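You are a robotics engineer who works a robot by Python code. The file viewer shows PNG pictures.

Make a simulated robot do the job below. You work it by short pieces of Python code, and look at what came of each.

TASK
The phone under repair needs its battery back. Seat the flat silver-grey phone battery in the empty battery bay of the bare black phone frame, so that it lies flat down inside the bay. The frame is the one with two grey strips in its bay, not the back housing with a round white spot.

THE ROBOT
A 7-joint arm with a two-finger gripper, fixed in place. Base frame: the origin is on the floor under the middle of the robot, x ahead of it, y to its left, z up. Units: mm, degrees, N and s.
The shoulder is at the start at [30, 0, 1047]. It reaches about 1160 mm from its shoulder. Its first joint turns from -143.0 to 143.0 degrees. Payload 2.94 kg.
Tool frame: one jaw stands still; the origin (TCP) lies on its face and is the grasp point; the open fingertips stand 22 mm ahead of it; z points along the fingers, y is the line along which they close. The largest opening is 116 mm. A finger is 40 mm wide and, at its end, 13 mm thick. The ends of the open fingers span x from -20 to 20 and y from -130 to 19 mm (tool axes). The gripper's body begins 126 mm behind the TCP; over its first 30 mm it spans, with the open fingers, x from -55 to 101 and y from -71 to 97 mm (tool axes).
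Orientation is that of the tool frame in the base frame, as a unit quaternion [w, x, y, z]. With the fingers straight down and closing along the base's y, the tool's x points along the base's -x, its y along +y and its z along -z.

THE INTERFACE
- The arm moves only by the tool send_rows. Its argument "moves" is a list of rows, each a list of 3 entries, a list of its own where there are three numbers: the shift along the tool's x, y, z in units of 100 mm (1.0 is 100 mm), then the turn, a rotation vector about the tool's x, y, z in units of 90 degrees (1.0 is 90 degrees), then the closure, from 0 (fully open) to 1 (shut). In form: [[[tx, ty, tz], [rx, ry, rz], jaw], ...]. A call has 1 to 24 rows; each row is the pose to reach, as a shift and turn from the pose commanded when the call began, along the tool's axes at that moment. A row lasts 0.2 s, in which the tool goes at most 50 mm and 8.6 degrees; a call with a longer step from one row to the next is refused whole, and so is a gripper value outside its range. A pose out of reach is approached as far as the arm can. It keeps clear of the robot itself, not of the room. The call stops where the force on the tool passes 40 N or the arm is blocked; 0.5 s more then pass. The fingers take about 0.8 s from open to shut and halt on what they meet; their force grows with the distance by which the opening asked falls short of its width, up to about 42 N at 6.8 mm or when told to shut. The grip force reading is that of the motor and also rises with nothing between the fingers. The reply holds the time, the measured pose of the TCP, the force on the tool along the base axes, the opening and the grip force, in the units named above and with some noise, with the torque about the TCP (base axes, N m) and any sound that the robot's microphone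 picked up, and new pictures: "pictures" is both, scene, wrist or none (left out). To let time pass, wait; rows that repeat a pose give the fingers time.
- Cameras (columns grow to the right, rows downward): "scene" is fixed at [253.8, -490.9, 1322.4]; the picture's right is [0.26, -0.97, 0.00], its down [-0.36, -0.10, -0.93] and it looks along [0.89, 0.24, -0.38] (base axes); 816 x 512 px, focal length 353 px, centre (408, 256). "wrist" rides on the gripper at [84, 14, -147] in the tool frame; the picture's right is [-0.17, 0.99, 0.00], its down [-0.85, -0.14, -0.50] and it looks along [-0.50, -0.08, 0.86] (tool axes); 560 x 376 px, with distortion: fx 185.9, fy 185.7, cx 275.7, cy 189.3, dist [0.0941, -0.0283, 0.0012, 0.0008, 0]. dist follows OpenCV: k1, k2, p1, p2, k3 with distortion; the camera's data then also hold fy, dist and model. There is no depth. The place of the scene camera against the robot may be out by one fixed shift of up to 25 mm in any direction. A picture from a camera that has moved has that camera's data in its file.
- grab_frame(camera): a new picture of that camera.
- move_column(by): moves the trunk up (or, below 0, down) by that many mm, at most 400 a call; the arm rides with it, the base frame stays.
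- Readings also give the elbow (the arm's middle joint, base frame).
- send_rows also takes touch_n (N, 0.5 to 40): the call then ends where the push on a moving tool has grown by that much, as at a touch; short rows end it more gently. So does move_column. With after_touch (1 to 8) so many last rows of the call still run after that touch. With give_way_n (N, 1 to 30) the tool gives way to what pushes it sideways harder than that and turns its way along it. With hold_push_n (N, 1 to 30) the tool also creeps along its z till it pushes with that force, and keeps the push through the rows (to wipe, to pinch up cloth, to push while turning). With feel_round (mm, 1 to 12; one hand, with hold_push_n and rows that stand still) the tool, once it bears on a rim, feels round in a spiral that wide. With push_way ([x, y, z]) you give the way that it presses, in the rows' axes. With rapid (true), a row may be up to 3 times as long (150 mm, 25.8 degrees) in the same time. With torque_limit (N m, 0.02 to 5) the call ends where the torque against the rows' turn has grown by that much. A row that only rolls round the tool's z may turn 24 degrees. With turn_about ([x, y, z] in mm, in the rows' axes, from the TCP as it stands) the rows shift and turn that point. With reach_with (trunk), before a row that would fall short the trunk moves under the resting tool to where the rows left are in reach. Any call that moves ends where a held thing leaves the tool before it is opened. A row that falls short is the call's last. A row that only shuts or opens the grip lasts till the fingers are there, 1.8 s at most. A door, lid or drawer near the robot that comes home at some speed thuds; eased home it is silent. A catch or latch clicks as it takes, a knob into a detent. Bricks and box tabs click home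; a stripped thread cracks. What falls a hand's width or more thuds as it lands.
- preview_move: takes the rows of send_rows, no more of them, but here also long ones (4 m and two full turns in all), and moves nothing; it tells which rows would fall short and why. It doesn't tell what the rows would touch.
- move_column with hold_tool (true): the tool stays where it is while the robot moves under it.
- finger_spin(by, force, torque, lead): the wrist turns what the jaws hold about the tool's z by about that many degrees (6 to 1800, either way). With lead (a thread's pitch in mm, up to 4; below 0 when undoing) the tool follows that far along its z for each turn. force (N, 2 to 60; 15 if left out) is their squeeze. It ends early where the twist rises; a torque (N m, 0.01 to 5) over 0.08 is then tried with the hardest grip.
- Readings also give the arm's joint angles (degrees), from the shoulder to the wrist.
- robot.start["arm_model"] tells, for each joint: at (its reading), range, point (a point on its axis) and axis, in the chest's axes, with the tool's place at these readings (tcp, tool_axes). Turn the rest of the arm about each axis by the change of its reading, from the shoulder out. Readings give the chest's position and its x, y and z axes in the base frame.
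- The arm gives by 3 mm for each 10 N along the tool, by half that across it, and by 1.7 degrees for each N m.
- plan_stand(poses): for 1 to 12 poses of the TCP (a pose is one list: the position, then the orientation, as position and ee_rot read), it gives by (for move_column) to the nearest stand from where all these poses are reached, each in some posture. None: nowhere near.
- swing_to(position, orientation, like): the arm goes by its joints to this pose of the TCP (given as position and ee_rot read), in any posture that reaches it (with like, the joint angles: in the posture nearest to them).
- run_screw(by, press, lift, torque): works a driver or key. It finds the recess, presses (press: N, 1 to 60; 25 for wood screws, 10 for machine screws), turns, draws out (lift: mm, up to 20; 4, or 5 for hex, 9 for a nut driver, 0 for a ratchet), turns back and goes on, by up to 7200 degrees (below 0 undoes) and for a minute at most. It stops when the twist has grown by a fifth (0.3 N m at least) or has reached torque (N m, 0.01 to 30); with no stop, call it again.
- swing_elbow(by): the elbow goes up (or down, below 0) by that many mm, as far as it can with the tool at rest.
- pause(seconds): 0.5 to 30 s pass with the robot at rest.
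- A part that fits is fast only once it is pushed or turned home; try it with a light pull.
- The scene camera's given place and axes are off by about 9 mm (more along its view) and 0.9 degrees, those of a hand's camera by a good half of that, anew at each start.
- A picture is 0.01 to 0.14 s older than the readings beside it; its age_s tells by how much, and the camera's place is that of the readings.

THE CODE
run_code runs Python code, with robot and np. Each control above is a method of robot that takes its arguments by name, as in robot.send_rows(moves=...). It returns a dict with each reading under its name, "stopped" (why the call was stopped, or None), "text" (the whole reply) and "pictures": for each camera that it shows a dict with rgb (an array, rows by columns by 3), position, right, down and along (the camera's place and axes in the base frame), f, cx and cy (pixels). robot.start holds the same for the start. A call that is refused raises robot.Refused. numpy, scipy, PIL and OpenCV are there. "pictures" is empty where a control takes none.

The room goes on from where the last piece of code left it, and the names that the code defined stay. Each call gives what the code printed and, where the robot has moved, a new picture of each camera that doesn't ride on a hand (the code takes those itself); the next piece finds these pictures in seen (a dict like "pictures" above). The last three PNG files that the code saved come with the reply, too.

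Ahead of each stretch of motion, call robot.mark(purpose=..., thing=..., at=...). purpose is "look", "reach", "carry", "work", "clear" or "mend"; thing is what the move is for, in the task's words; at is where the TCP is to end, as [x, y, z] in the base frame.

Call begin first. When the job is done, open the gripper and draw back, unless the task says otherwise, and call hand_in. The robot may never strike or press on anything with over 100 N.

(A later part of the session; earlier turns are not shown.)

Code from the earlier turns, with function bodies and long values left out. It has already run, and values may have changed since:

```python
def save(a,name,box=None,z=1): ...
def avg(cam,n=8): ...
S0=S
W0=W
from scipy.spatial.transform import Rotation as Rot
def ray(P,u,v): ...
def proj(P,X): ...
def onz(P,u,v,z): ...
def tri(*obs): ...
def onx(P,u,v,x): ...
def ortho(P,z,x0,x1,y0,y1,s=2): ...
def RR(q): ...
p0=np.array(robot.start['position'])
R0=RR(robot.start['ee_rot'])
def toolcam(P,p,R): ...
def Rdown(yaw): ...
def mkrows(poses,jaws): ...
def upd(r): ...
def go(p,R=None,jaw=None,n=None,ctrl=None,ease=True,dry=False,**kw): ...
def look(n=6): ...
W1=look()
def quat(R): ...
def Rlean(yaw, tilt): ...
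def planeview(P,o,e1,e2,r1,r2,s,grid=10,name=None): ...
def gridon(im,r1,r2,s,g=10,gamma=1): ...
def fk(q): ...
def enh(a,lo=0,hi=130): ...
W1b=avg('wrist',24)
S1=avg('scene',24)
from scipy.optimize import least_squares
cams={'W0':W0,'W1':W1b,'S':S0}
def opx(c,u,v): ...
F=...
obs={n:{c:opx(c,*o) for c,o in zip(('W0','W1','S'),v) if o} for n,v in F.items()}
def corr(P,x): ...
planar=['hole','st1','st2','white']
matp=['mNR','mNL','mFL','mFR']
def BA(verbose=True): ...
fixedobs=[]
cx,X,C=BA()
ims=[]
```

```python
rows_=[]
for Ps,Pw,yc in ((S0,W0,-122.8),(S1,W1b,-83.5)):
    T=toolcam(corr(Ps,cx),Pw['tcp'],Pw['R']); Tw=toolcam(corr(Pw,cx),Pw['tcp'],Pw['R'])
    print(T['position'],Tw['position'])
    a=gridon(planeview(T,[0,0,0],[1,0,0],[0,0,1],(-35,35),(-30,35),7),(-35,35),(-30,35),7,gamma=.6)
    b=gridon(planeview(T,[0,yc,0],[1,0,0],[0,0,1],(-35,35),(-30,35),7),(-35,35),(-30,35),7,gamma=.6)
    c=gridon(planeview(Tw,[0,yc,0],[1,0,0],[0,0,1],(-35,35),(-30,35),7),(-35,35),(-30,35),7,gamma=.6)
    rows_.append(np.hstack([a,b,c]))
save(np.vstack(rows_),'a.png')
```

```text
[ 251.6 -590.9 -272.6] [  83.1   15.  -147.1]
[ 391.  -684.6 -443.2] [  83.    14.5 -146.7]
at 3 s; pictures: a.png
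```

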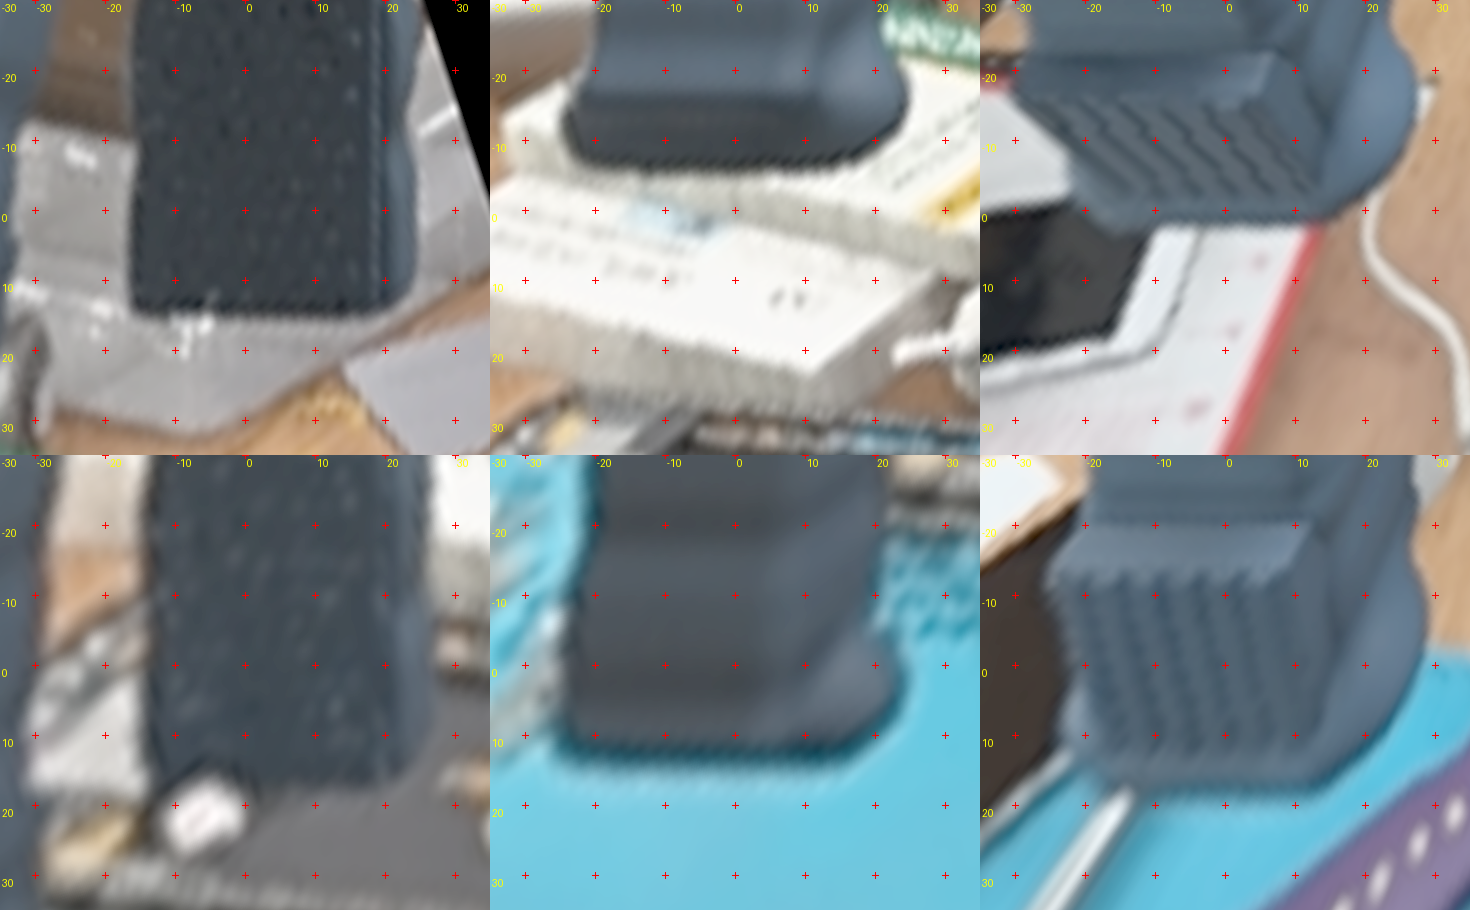

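```python
def Rg(yaw,tilt,roll): # lean outward by tilt, and toward the fixed jaw by roll (both about the battery's axes)
    return Rot.from_euler('z',yaw,degrees=True).as_matrix()@Rot.from_euler('x',roll,degrees=True).as_matrix()@Rlean(0,tilt)
print(Rg(0,17,2)[:,2]*100)
for x in (812,818,824,830):
  for t in (15,16,17,18,19,20):
    print(x,t,go([x,197,800],Rg(1.5,t,2),dry=True,ctrl=[760,197,870])[:110])
for yaw,p in ((-49,[640,200,798]),(131,[595,165,798])):
    print(yaw,robot.plan_stand(poses=[p+quat(Rg(yaw,18,2))])['text'], go(p,Rg(yaw,18,2),dry=True,n=24)[:200])
```

```text
[ 29.2   3.3 -95.6]
812 15 every row is in reach
812 16 every row is in reach
812 17 every row is in reach
812 18 every row is in reach
812 19 every row is in reach
812 20 every row is in reach
818 15 would fall short: row 7, 8 (row 7: the arm can't take that pose from this posture; short by 8.0 mm and 1.0 deg
818 16 every row is in reach
818 17 every row is in reach
818 18 every row is in reach
818 19 every row is in reach
818 20 every row is in reach
824 15 would fall short: row 7, 8 (row 7: the arm can't take that pose from this posture; short by 19.0 mm and 1.0 de
824 16 would fall short: row 7, 8 (row 7: joint 2 at its end (1 is at the shoulder); short by 9.0 mm and 1.0 degrees;
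824 17 every row is in reach
824 18 every row is in reach
824 19 every row is in reach
824 20 every row is in reach
830 15 would fall short: row 7, 8, 9 (row 7: the arm can't take that pose from this posture; short by 14.0 mm and 1.0
830 16 would fall short: row 7, 8, 9 (row 7: the arm can't take that pose from this posture; short by 5.0 mm and 0.0 
830 17 would fall short: row 8, 9 (row 8: the arm can't take that pose from this posture; short by 10.0 mm and 1.0 de
830 18 every row is in reach
830 19 every row is in reach
830 20 every row is in reach
-49 by: 0.0 every row is in reach
131 by: 0.0 every row is in reach
at 3 s; pictures: scene
```

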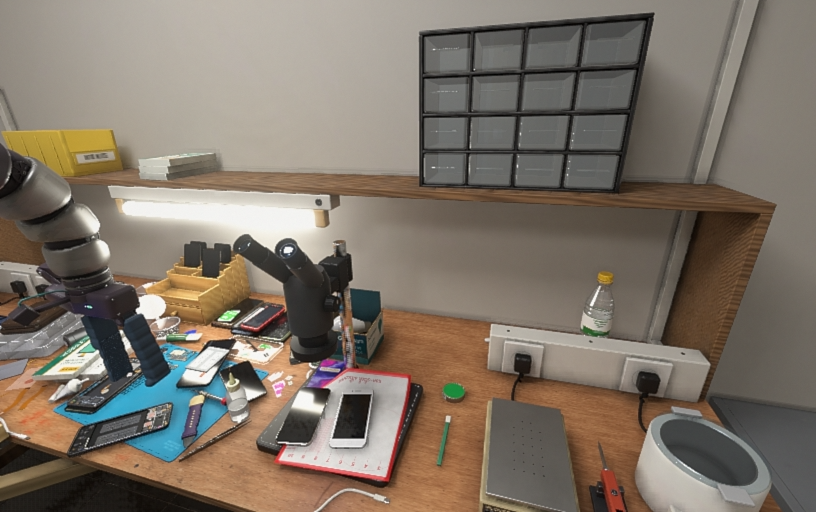

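```python
RG=Rg(1.5,18,2)
print(go([822,199,836],RG,jaw=0.37,ctrl=[770,195,875],dry=True,n=10))
robot.mark(purpose='reach',thing='phone battery',at=[825,197,802])
go([822,199,836],RG,jaw=0.37,ctrl=[770,195,875],n=10)
W2=look(12); S2=avg('scene',12)
save(W2['rgb'],'w1.png',None,2.4)
save(W2['rgb'],'w2.png',(150,80,330,250),6)
save(S2['rgb'],'s1.png',(150,290,290,400),8)
```

```text
every row is in reach
{'t': 5.9, 'stopped': None, 'position': [823.0, 198.0, 834.1], 'ee_rot': [0.154, -0.008, 0.988, 0.02], 'ft_force': [-0.6, -0.3, 0.5], 'wrist_torque': [0.02, -0.01, 0.0], 'opening': 73.1, 'gripper_force': 0.0, 'joint angles': [-16.5, 31.3, 1.1, 0.8, -2.0, 21.7, 13.9]}
at 6 s; pictures: scene, w1.png, w2.png, s1.png
```

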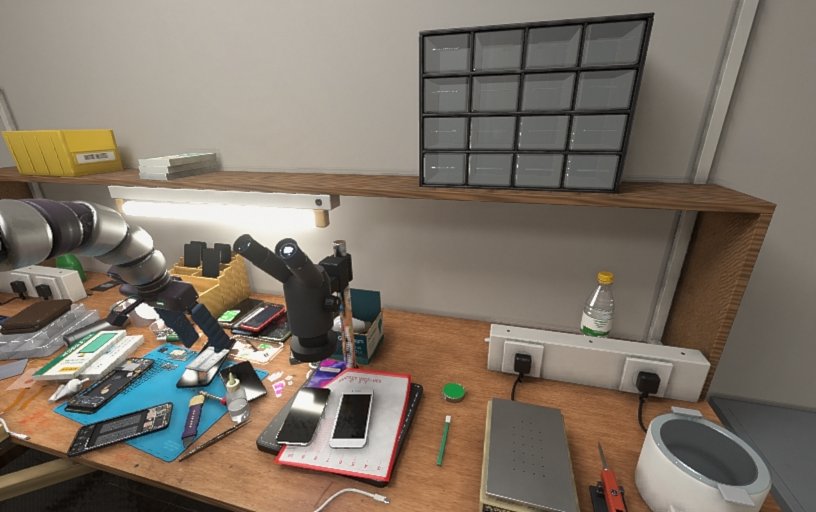

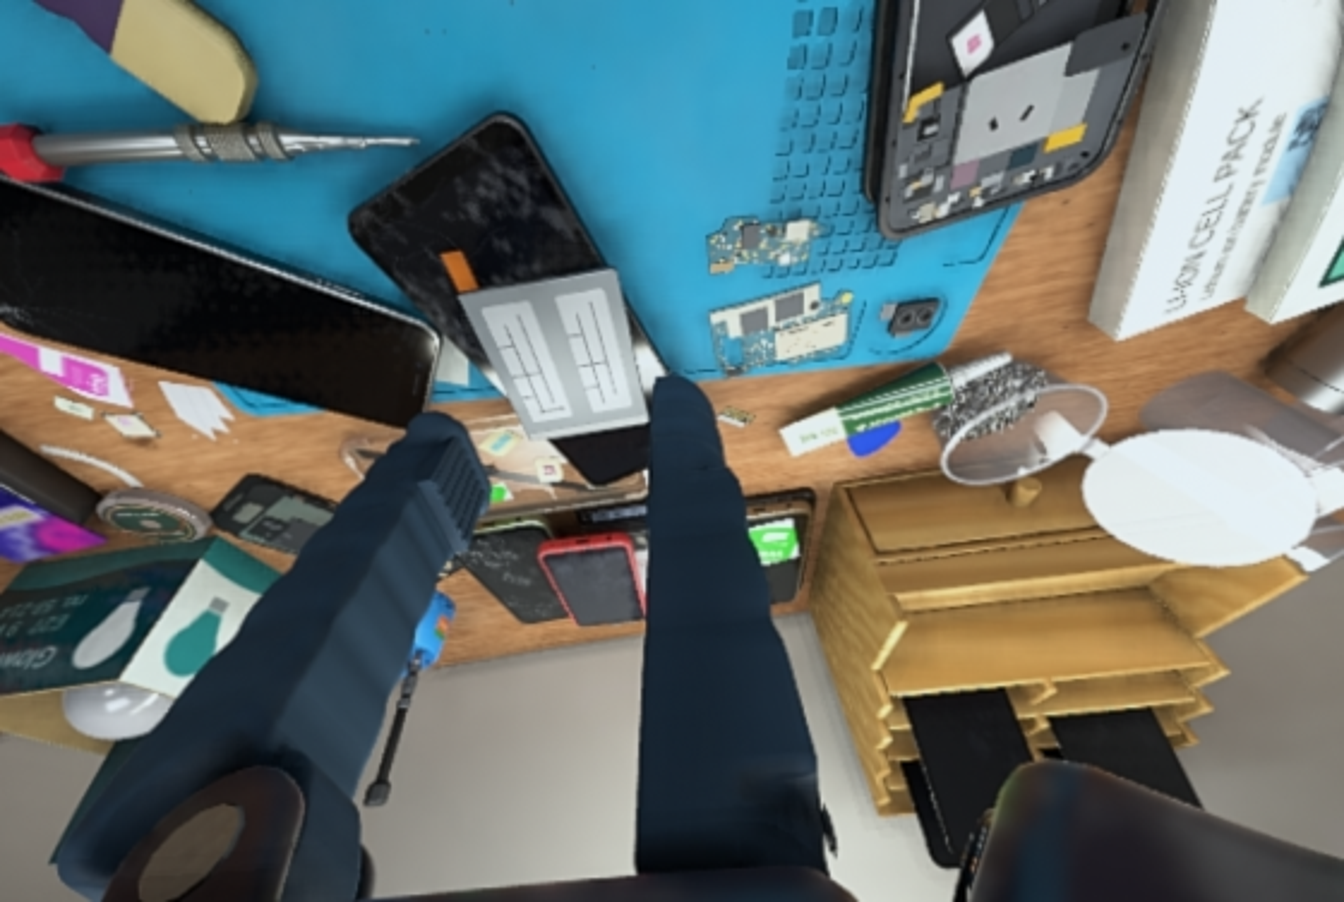

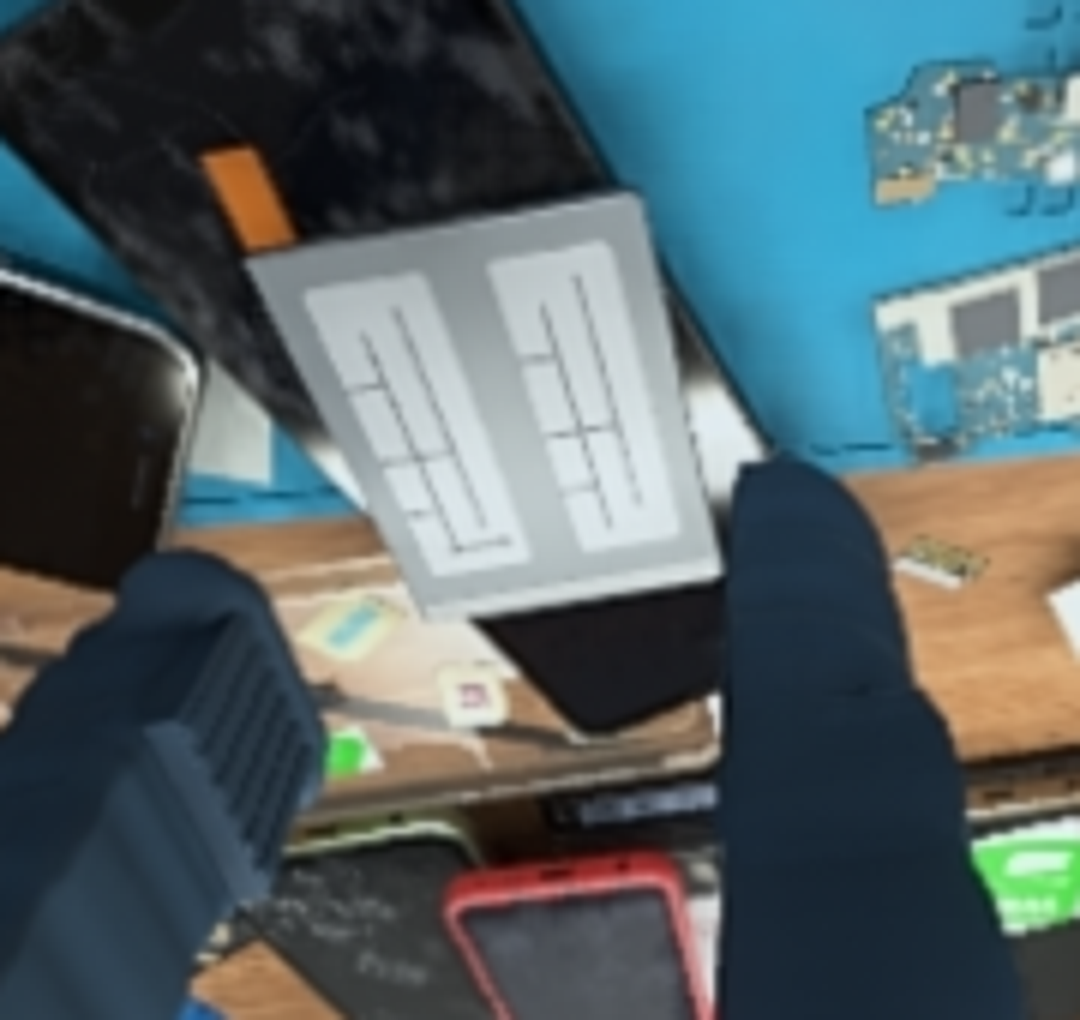

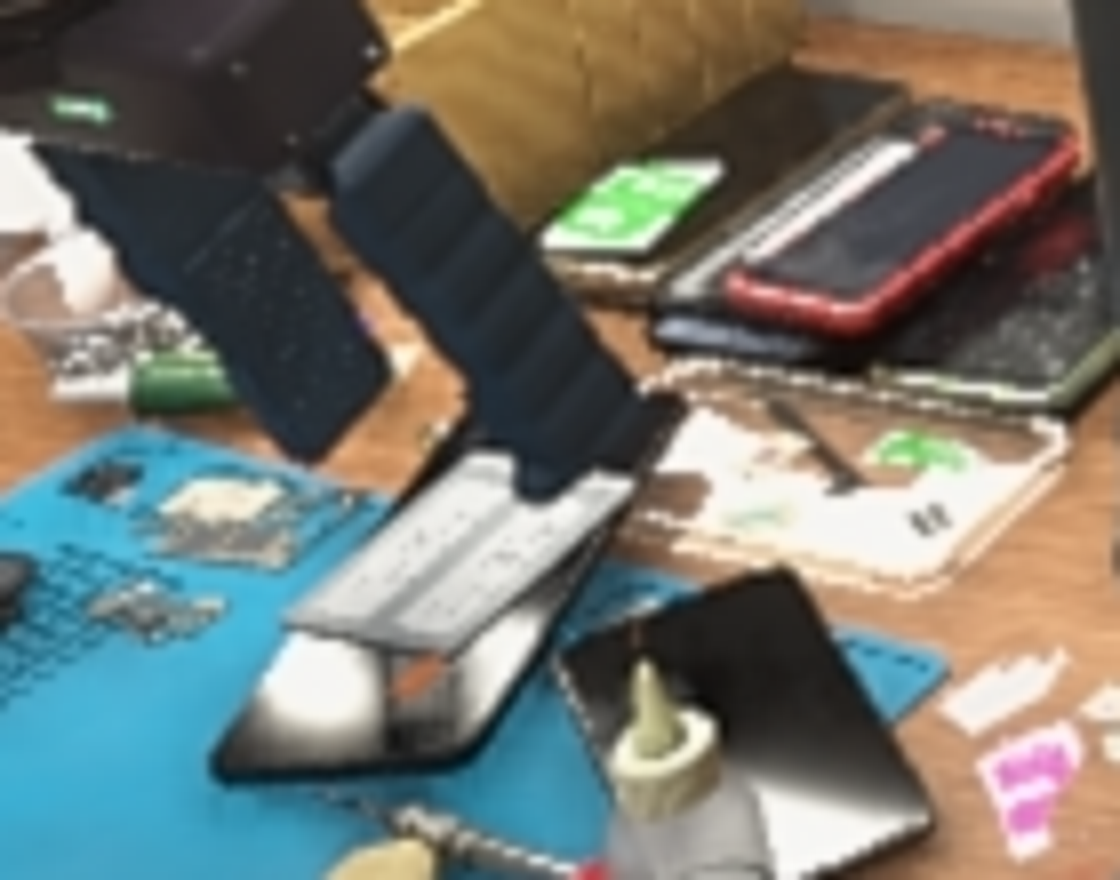

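```python
save(W2['rgb'],'w2.png',(175,95,285,195),11)
save(enh(W2['rgb'],0,150),'w3.png',(135,35,285,135),8)
W2c=corr(W2,cx)
save(gridon(planeview(W2c,[0,0,765],[0,-1,0],[-1,0,0],(-400,20),(-940,-680),3),(-400,20),(-940,-680),3,g=20),'o.png')
```

```text
at 6 s; pictures: w2.png, w3.png, o.png
```

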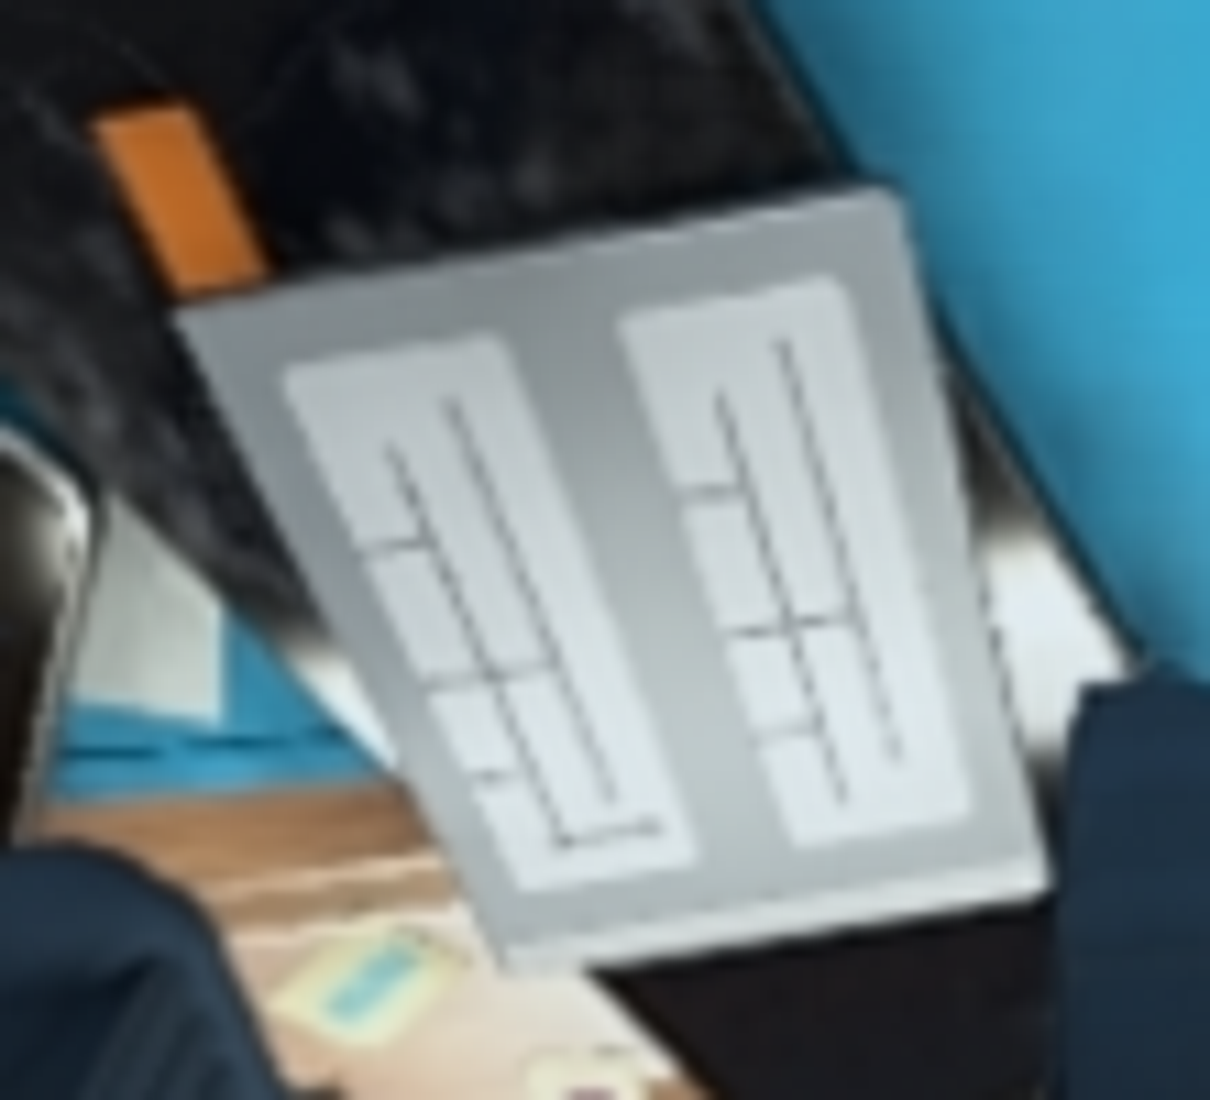

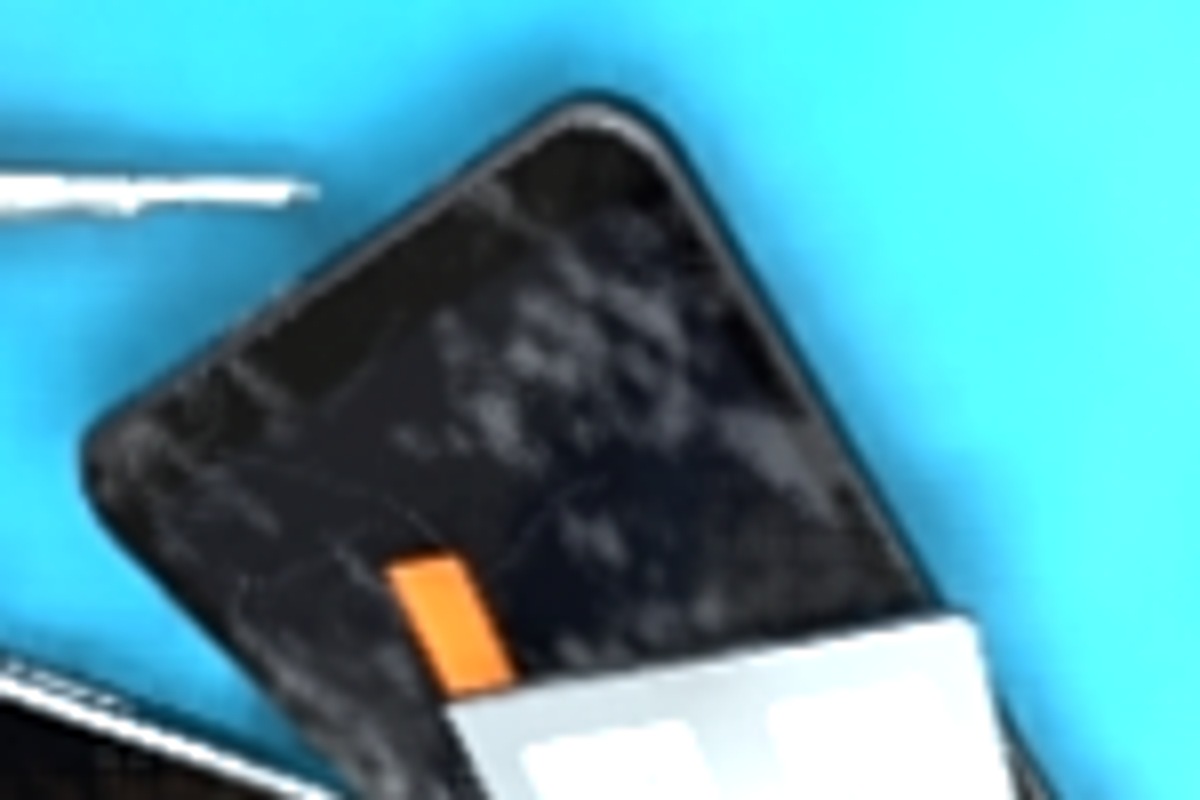

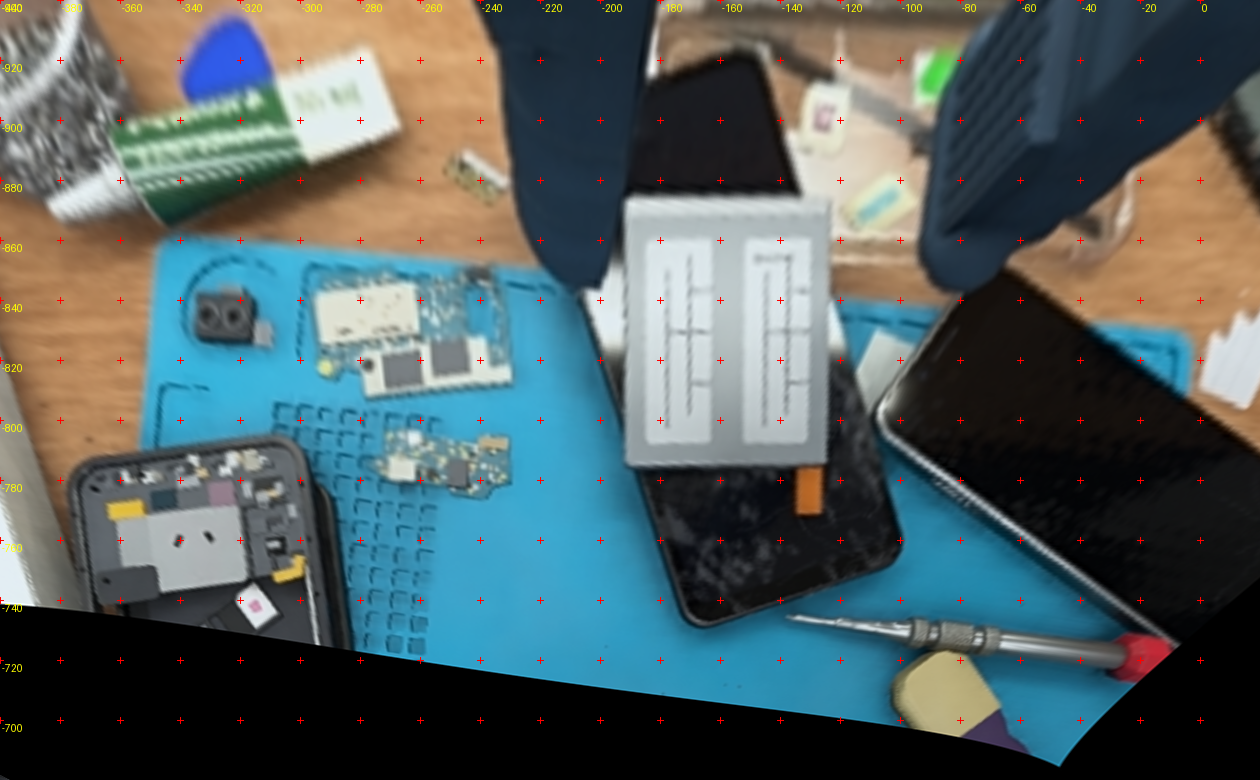

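```python
cams['W2']=W2
def o2(u,v): return tuple(proj(W2c,[[940-v/3,400-u/3,765]])[0])
def c2(u,v): return (175+u/11,95+v/11)
obs['bNL']['W2']=c2(900,192); obs['bNR']['W2']=c2(173,313); obs['bFL']['W2']=c2(1055,890); obs['tab']['W2']=c2(140,112)
obs['bFR']={'W2':c2(505,975),'S':opx('S',675,76)}
obs['mFL']['W2']=o2(160,233); obs['mFR']['W2']=o2(1193,330); obs['chip']['W2']=o2(226,315); obs['hpk']['W2']=o2(256,606); obs['white']['W2']=o2(1232,362)
obs['sdtip']={'W1':opx('W1',720,341),'W2':o2(785,618)}
obs['pNL']={'W0':opx('W0',640,349),'W2':o2(697,625),'S':opx('S',630,392)}
obs['pNR']={'W1':opx('W1',803,290),'W2':o2(900,556),'S':opx('S',766,342)}
obs['pFR']={'W2':o2(755,54),'S':(160+755/10,325+143/10)}
obs['hy']={'W0':opx('W0',205,256),'W1':opx('W1',205,251),'W2':o2(126,510)}
obs['hy2']={'W0':opx('W0',329,301),'W1':opx('W1',331,301),'W2':o2(291,572)}
obs['ydot']={'W1':opx('W1',359,147),'W2':o2(326,368)}
cx,X,C=BA()
print('len',np.linalg.norm(X['bFL']-X['bNL']),np.linalg.norm(X['bFR']-X['bNR']),'wid',np.linalg.norm(X['bNL']-X['bNR']),np.linalg.norm(X['bFL']-X['bFR']))
T=toolcam(C['W2'],W2['tcp'],W2['R']); print(onx(T,273,157.5,20),onx(T,273,157.5,18))
```

```text
[-9.14, 0.88, 3.45, -0.05, -0.2, -0.0, 19.36, -14.53, 4.36, 0.69, -0.35, 0.22, 759.28] 23.732463698478092
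hole [571.4  77.8 759.4] {'W0': [0.0, 0.3], 'W1': [0.1, -0.0], 'S': [0.1, 0.2]}
mNR [589.4  23.  761.4] {'W0': [-0.4, 0.0], 'W1': [0.2, -0.2], 'S': [0.1, -0.1]}
mNL [623.7 373.3 761.2] {'W0': [-0.1, 0.4], 'W1': [-0.0, 0.0], 'S': [-0.2, 0.1]}
mFL [875.4 350.  761.2] {'W0': [0.0, 0.2], 'W1': [-0.3, -0.0], 'S': [-0.1, 0.2], 'W2': [0.2, 0.1]}
mFR [841.6  -0.6 761.4] {'W1': [0.3, -0.1], 'S': [0.4, -0.8], 'W2': [-0.1, -0.3]}
st1 [572.4 352.6 759.3] {'W0': [0.3, -0.4], 'W1': [-0.2, 0.1], 'S': [-0.1, -0.0]}
st2 [597.3 357.8 759.3] {'W0': [0.6, -0.2], 'W1': [-0.2, -0.1], 'S': [0.3, -0.1]}
pk1 [641.4 134.8 768.6] {'W0': [0.4, -0.2], 'W1': [-0.1, -0.2], 'S': [0.3, -0.2]}
pk2 [661.4 148.2 768.3] {'W0': [0.0, -0.0], 'W1': [-0.0, -0.0], 'S': [0.0, -0.0]}
spot [691.6 316.4 762.4] {'W0': [-0.1, 0.1], 'W1': [0.1, 0.1], 'S': [-0.1, 0.2]}
hpk [747.9 315.5 764.5] {'W0': [-0.3, -0.0], 'W1': [0.0, -0.3], 'S': [-0.1, -0.3], 'W2': [0.0, 0.1]}
chip [846.2 326.4 762.4] {'W0': [0.0, 0.1], 'W1': [0.2, -0.0], 'S': [0.1, -0.4], 'W2': [-0.1, -0.2]}
bNL [788.9 193.2 777.9] {'W0': [0.2, -0.1], 'S': [0.4, -0.5], 'W2': [-0.0, -0.2]}
bFL [868.3 193.9 781.4] {'W0': [-0.3, -0.2], 'S': [-0.2, 0.3], 'W2': [0.1, 0.3]}
bNR [789.6 130.6 776.9] {'W1': [0.2, -0.1], 'S': [0.3, -0.6], 'W2': [-0.1, -0.2]}
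tab [775.1 134.6 773.7] {'W1': [-0.1, 0.0], 'S': [-0.1, 0.1], 'W2': [0.0, 0.0]}
s1 [618.9 219.2 767.9] {'W0': [-0.1, -0.2], 'W1': [0.0, 0.1], 'S': [-0.1, -0.0]}
s2 [659.  172.6 766.4] {'W0': [0.1, 0.0], 'W1': [-0.1, 0.3], 'S': [-0.2, 0.3]}
s3 [602.3 206.2 766.1] {'W0': [0.1, -0.2], 'W1': [-0.0, -0.2], 'S': [0.4, -0.2]}
s4 [636.8 152.7 763.5] {'W0': [0.1, 0.5], 'W1': [-0.1, 0.3], 'S': [-0.3, 0.7]}
white [834.3 -18.4 759.1] {'W0': [0.2, 0.2], 'W1': [-0.2, -0.1], 'S': [-1.1, 0.8], 'W2': [-0.0, 1.3]}
bFR [868.9 130.5 780.1] {'W2': [0.0, 0.2], 'S': [-0.1, 0.4]}
sdtip [743.9 138.6 764.4] {'W1': [0.5, -0.3], 'W2': [-0.2, 0.1]}
pNL [741.5 168.1 764.5] {'W0': [0.1, 0.3], 'W2': [-0.1, 0.1], 'S': [-0.2, 0.4]}
pNR [763.1 102.9 768.5] {'W1': [-0.4, 0.1], 'W2': [0.2, -0.2], 'S': [0.1, -0.5]}
pFR [914.1 153.3 779.3] {'W2': [0.0, 0.0], 'S': [-0.0, 0.0]}
hy [777.7 353.8 770.5] {'W0': [-0.5, 0.3], 'W1': [0.2, -0.2], 'W2': [0.0, 0.0]}
hy2 [758.1 301.4 769.1] {'W0': [-0.2, -0.1], 'W1': [-0.1, -0.0], 'W2': [0.1, 0.1]}
ydot [826.9 291.7 765. ] {'W1': [0.1, 0.0], 'W2': [-0.1, -0.0]}
[]
len 79.45130518106673 79.3388933804048 wid 62.66706109123677 63.50081202581669
[20.   4.3 -0.2] [18.   3.9  5.2]
at 6 s; pictures: none, as the robot has not moved
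```

```python
def corr2(P,x,e=None):
    Q=corr(P,x)
    if e is not None:
        D=Rot.from_rotvec(np.radians(e[3:6])).as_matrix(); c=P['tcp']
        Q['position']=c+D@(Q['position']-c)+e[:3]
        for k in('right','down','along'): Q[k]=D@Q[k]
        Q['tcp']=c+e[:3]; Q['R']=D@P['R']
    return Q
sobs=[('W0',(20.5,356)),('W1',(115.4,381.6)),('W2',(150+308/8,290+464/8))]
def BA2(verbose=True):
    names=list(obs); X0=[tri(*[(cams[c],*uv) for c,uv in obs[n].items()])[0] for n in names]; wn=[c for c in cams if c!='S']; nw=len(wn)
    def un(x):
        E=dict(zip(wn,x[14:14+6*nw].reshape(-1,6))); return {c:corr2(P,x,E.get(c)) for c,P in cams.items()},dict(zip(names,x[14+6*nw:].reshape(-1,3))),E
    def res(x):
        C,X,E=un(x); r=[x[:3]/3,x[3:6]/.35,x[6:9]/15,x[9:12]/.6]
        for e in E.values(): r+= [e[:3]/1.5,e[3:]/.25]
        for n in names:
            for c,uv in obs[n].items(): r.append((proj(C[c],X[n])[0]-uv)/.4)
        tip=np.array([19+x[13],0.5,21])
        for c,uv in sobs: r.append((proj(C['S'],C[c]['tcp']+C[c]['R']@tip)[0]-uv)/1.0)
        r.append((proj(C['W0'],C['W0']['tcp']+C['W0']['R']@tip)[0]-(273,157.5))/.5)
        r.append([(X[n][2]-x[12])/.5 for n in planar]); r.append([(X[n][2]-x[12]-2)/.8 for n in matp]); r.append([x[13]])
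        return np.concatenate(r)
    s=least_squares(res,np.r_[np.zeros(12),760,0,np.zeros(6*nw),np.ravel(X0)],loss='soft_l1')
    x=s.x; C,X,E=un(x)
    if verbose:
        print(np.round(x[:14],2).tolist(),s.cost); print({c:np.round(e,2).tolist() for c,e in E.items()})
        for n in names: print(n,X[n],{c:np.round(proj(C[c],X[n])[0]-uv,1).tolist() for c,uv in obs[n].items()})
        print([np.round(proj(C['S'],C[c]['tcp']+C[c]['R']@[19+x[13],.5,21])[0]-uv,1).tolist() for c,uv in sobs])
    return x,X,C,E
cx,X,C,E=BA2()
for n in('bNL','bFL','bNR','bFR'):
    t=C['W2']['R'].T@(X[n]-C['W2']['tcp']); print(n,'tool',t,'in reading frame',W2['tcp']+W2['R']@t)
```

```text
[-1.83, -0.29, 1.22, 0.05, -0.05, 0.08, 7.62, -17.58, 2.47, 0.77, -0.55, 0.14, 758.76, 0.12] 32.329833438100295
{'W0': [0.28, 0.14, 0.54, 0.02, 0.16, -0.04], 'W1': [-0.33, 0.04, -1.74, 0.02, -0.06, -0.04], 'W2': [-0.02, -0.07, 0.66, -0.06, -0.09, 0.01]}
hole [562.9  75.8 758.8] {'W0': [0.0, 0.2], 'W1': [0.0, -0.0], 'S': [0.0, 0.1]}
mNR [580.9  20.7 760.9] {'W0': [-0.3, -0.1], 'W1': [0.1, -0.2], 'S': [0.1, -0.2]}
mNL [616.  372.3 760.6] {'W0': [-0.2, 0.3], 'W1': [0.1, 0.0], 'S': [-0.2, 0.1]}
mFL [867.7 348.2 760.8] {'W0': [0.1, 0.3], 'W1': [-0.2, -0.0], 'S': [-0.0, 0.5], 'W2': [0.1, 0.1]}
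mFR [833.6  -3.2 761.2] {'W1': [0.2, 0.0], 'S': [0.5, -0.8], 'W2': [-0.0, -0.5]}
st1 [564.5 351.7 758.8] {'W0': [0.1, -0.4], 'W1': [-0.1, 0.2], 'S': [-0.2, -0.1]}
st2 [589.5 356.8 758.7] {'W0': [0.4, -0.2], 'W1': [-0.1, -0.1], 'S': [0.2, -0.2]}
pk1 [633.3 133.  767.9] {'W0': [0.4, -0.3], 'W1': [-0.1, -0.2], 'S': [0.4, -0.3]}
pk2 [653.4 146.4 767.8] {'W0': [0.0, -0.1], 'W1': [-0.0, -0.0], 'S': [0.1, -0.1]}
spot [683.8 314.9 762.1] {'W0': [-0.2, 0.0], 'W1': [0.1, 0.1], 'S': [-0.1, 0.1]}
hpk [740.1 313.7 764.5] {'W0': [-0.3, -0.0], 'W1': [0.1, -0.3], 'S': [-0.1, -0.2], 'W2': [0.0, 0.1]}
chip [838.1 324.3 762.5] {'W0': [0.1, 0.1], 'W1': [0.2, 0.1], 'S': [0.1, -0.2], 'W2': [-0.2, -0.3]}
bNL [781.2 191.3 777.7] {'W0': [0.3, -0.1], 'S': [0.4, -0.5], 'W2': [-0.0, -0.1]}
bFL [860.6 191.9 781.3] {'W0': [-0.2, -0.1], 'S': [-0.1, 0.4], 'W2': [0.1, 0.3]}
bNR [781.7 128.5 776.8] {'W1': [0.2, 0.0], 'S': [0.4, -0.6], 'W2': [-0.0, -0.2]}
tab [767.2 132.6 773.5] {'W1': [-0.1, 0.1], 'S': [-0.1, 0.1], 'W2': [0.0, 0.0]}
s1 [610.9 217.7 767.1] {'W0': [-0.1, -0.3], 'W1': [0.0, 0.1], 'S': [-0.1, -0.1]}
s2 [651.1 170.9 765.9] {'W0': [0.1, -0.1], 'W1': [-0.1, 0.3], 'S': [-0.1, 0.2]}
s3 [594.3 204.8 765.2] {'W0': [0.1, -0.3], 'W1': [0.0, -0.2], 'S': [0.4, -0.3]}
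s4 [628.7 151.  762.9] {'W0': [0.1, 0.4], 'W1': [-0.1, 0.3], 'S': [-0.3, 0.6]}
white [826.3 -21.3 758.6] {'W0': [0.2, 0.2], 'W1': [-0.4, -0.2], 'S': [-0.9, 0.9], 'W2': [0.0, 0.9]}
bFR [861.1 128.4 780.1] {'W2': [0.0, 0.2], 'S': [-0.1, 0.4]}
sdtip [735.8 136.6 764.2] {'W1': [0.5, -0.2], 'W2': [-0.1, 0.1]}
pNL [733.5 166.2 764.2] {'W0': [0.2, 0.2], 'W2': [-0.1, 0.1], 'S': [-0.2, 0.4]}
pNR [755.1 100.8 768.3] {'W1': [-0.5, 0.1], 'W2': [0.2, -0.3], 'S': [0.2, -0.5]}
pFR [906.4 151.3 779.3] {'W2': [0.0, 0.1], 'S': [-0.0, 0.1]}
hy [769.9 352.  770.5] {'W0': [-0.5, 0.3], 'W1': [0.2, -0.2], 'W2': [0.0, 0.0]}
hy2 [750.2 299.7 769. ] {'W0': [-0.2, -0.1], 'W1': [-0.1, -0.0], 'W2': [0.1, 0.0]}
ydot [819.2 289.9 764.6] {'W1': [0.2, 0.1], 'W2': [-0.1, -0.0]}
[[-0.5, 1.2], [-0.8, 0.5], [0.6, 0.4]]
bNL tool [57.3 -7.7 41.2] in reading frame [781.1 191.5 777.1]
bFL tool [-19.4  -8.7  62.1] in reading frame [860.5 192.1 780.5]
bNR tool [ 57.7 -70.5  39.7] in reading frame [781.6 128.7 776.1]
bFR tool [-18.8 -72.3  60.8] in reading frame [861.  128.5 779.3]
at 6 s; pictures: none, as the robot has not moved
```

```python
Wc=corr(W2,cx)
e1=np.array([0,-1,-0.015]); e2=np.array([-1,0,-0.042]); 
def batview(P,dz,s=7): return gridon(planeview(P,np.array([0,0,778.2+dz-0.042*821-0.015*160]),e1,e2,(-220,-90),(-885,-755),s),(-220,-90),(-885,-755),s,gamma=.7)
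save(np.hstack([batview(Wc,0,6),batview(Wc,-4,6)]),'a.png')
RG=Rg(0.3,19.5,3.5)
print(go([836,193.5,799],RG,dry=True))
print(go([836,193.5,809],RG,dry=True))
print(go([828,193.5,850],RG,dry=True))
```

```text
every row is in reach
every row is in reach
every row is in reach
at 6 s; pictures: scene, a.png
```

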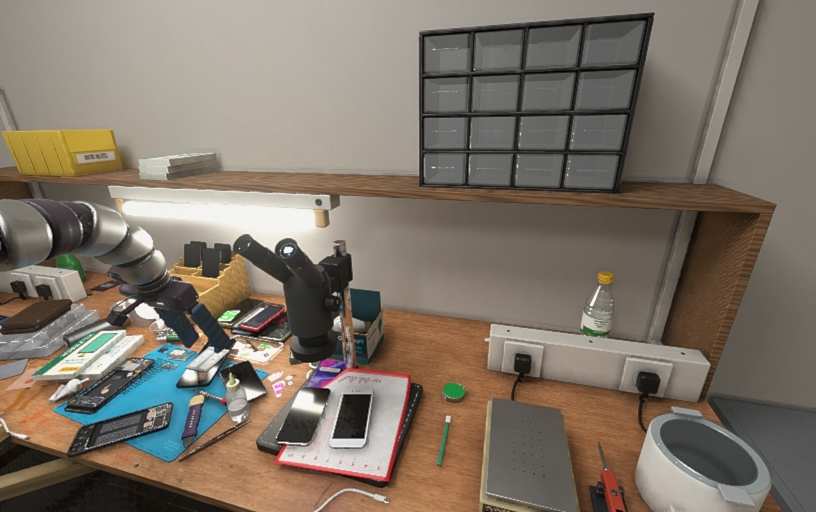

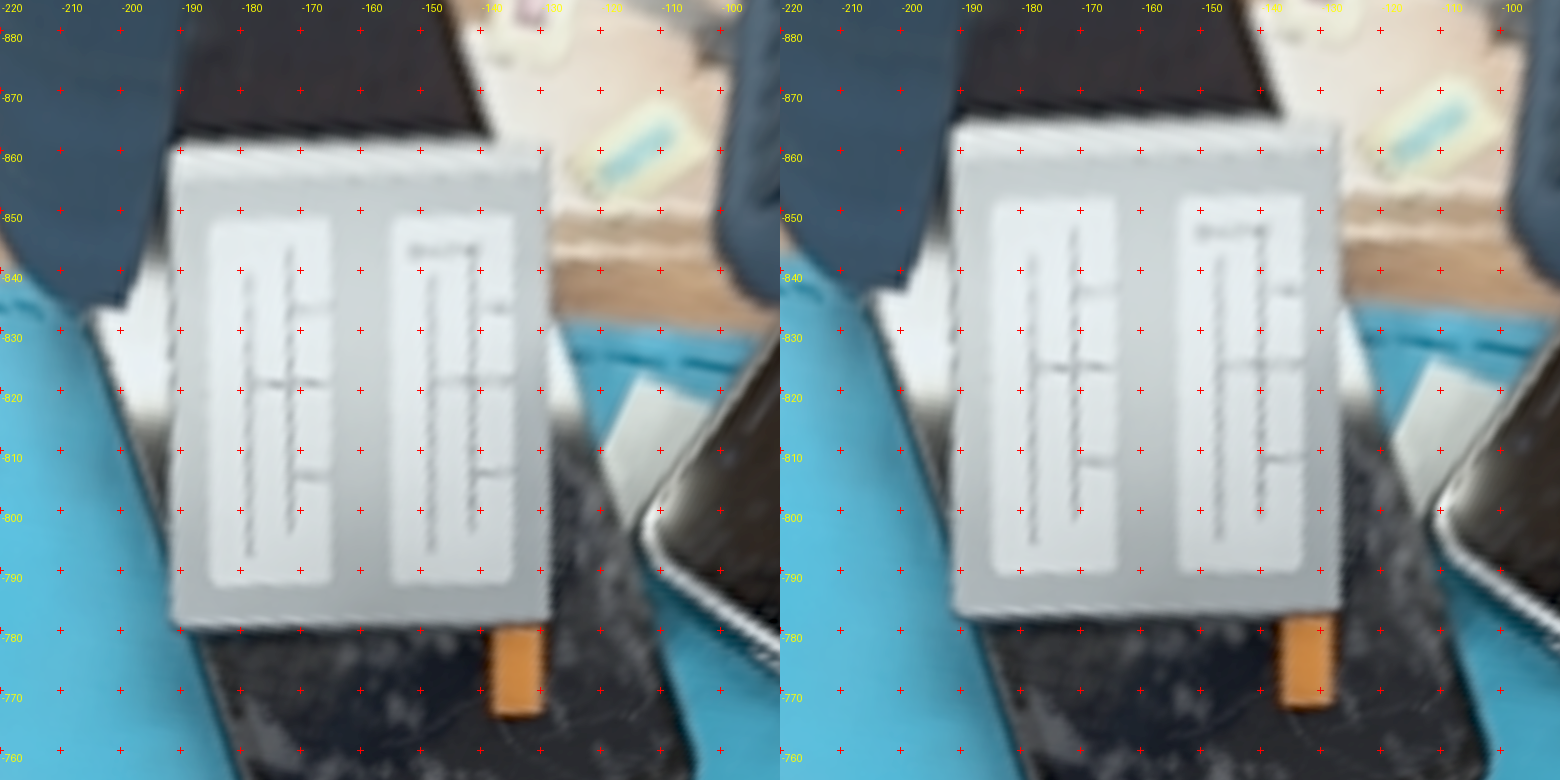

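```python
RG=Rg(0.5,19.5,3.0)
robot.mark(purpose='reach',thing='phone battery',at=[837,193,802])
go([836.5,193.5,810],RG,n=4)
W3=look(12); S3=avg('scene',12)
W3c=corr(W3,cx)
save(W3['rgb'],'w2.png',(150,90,320,230),7)
save(S3['rgb'],'s1.png',(165,320,255,390),12)
save(batview(W3c,0),'a.png')
print(W3['tcp']+W3['R']@[19,0,22],W3['tcp']+W3['R']@[17.5,-81.5,10.5])
```

```text
{'t': 7.3, 'stopped': None, 'position': [836.2, 194.9, 811.4], 'ee_rot': [0.171, 0.0, 0.985, 0.027], 'ft_force': [0.0, 0.8, 0.0], 'wrist_torque': [0.01, 0.0, -0.01], 'opening': 73.1, 'gripper_force': 0.0, 'joint angles': [-16.1, 32.7, 1.2, -0.2, -1.7, 20.9, 14.4]}
[825.7 196.2 784.3] [824.  114.2 791.3]
at 7 s; pictures: scene, w2.png, s1.png, a.png
```

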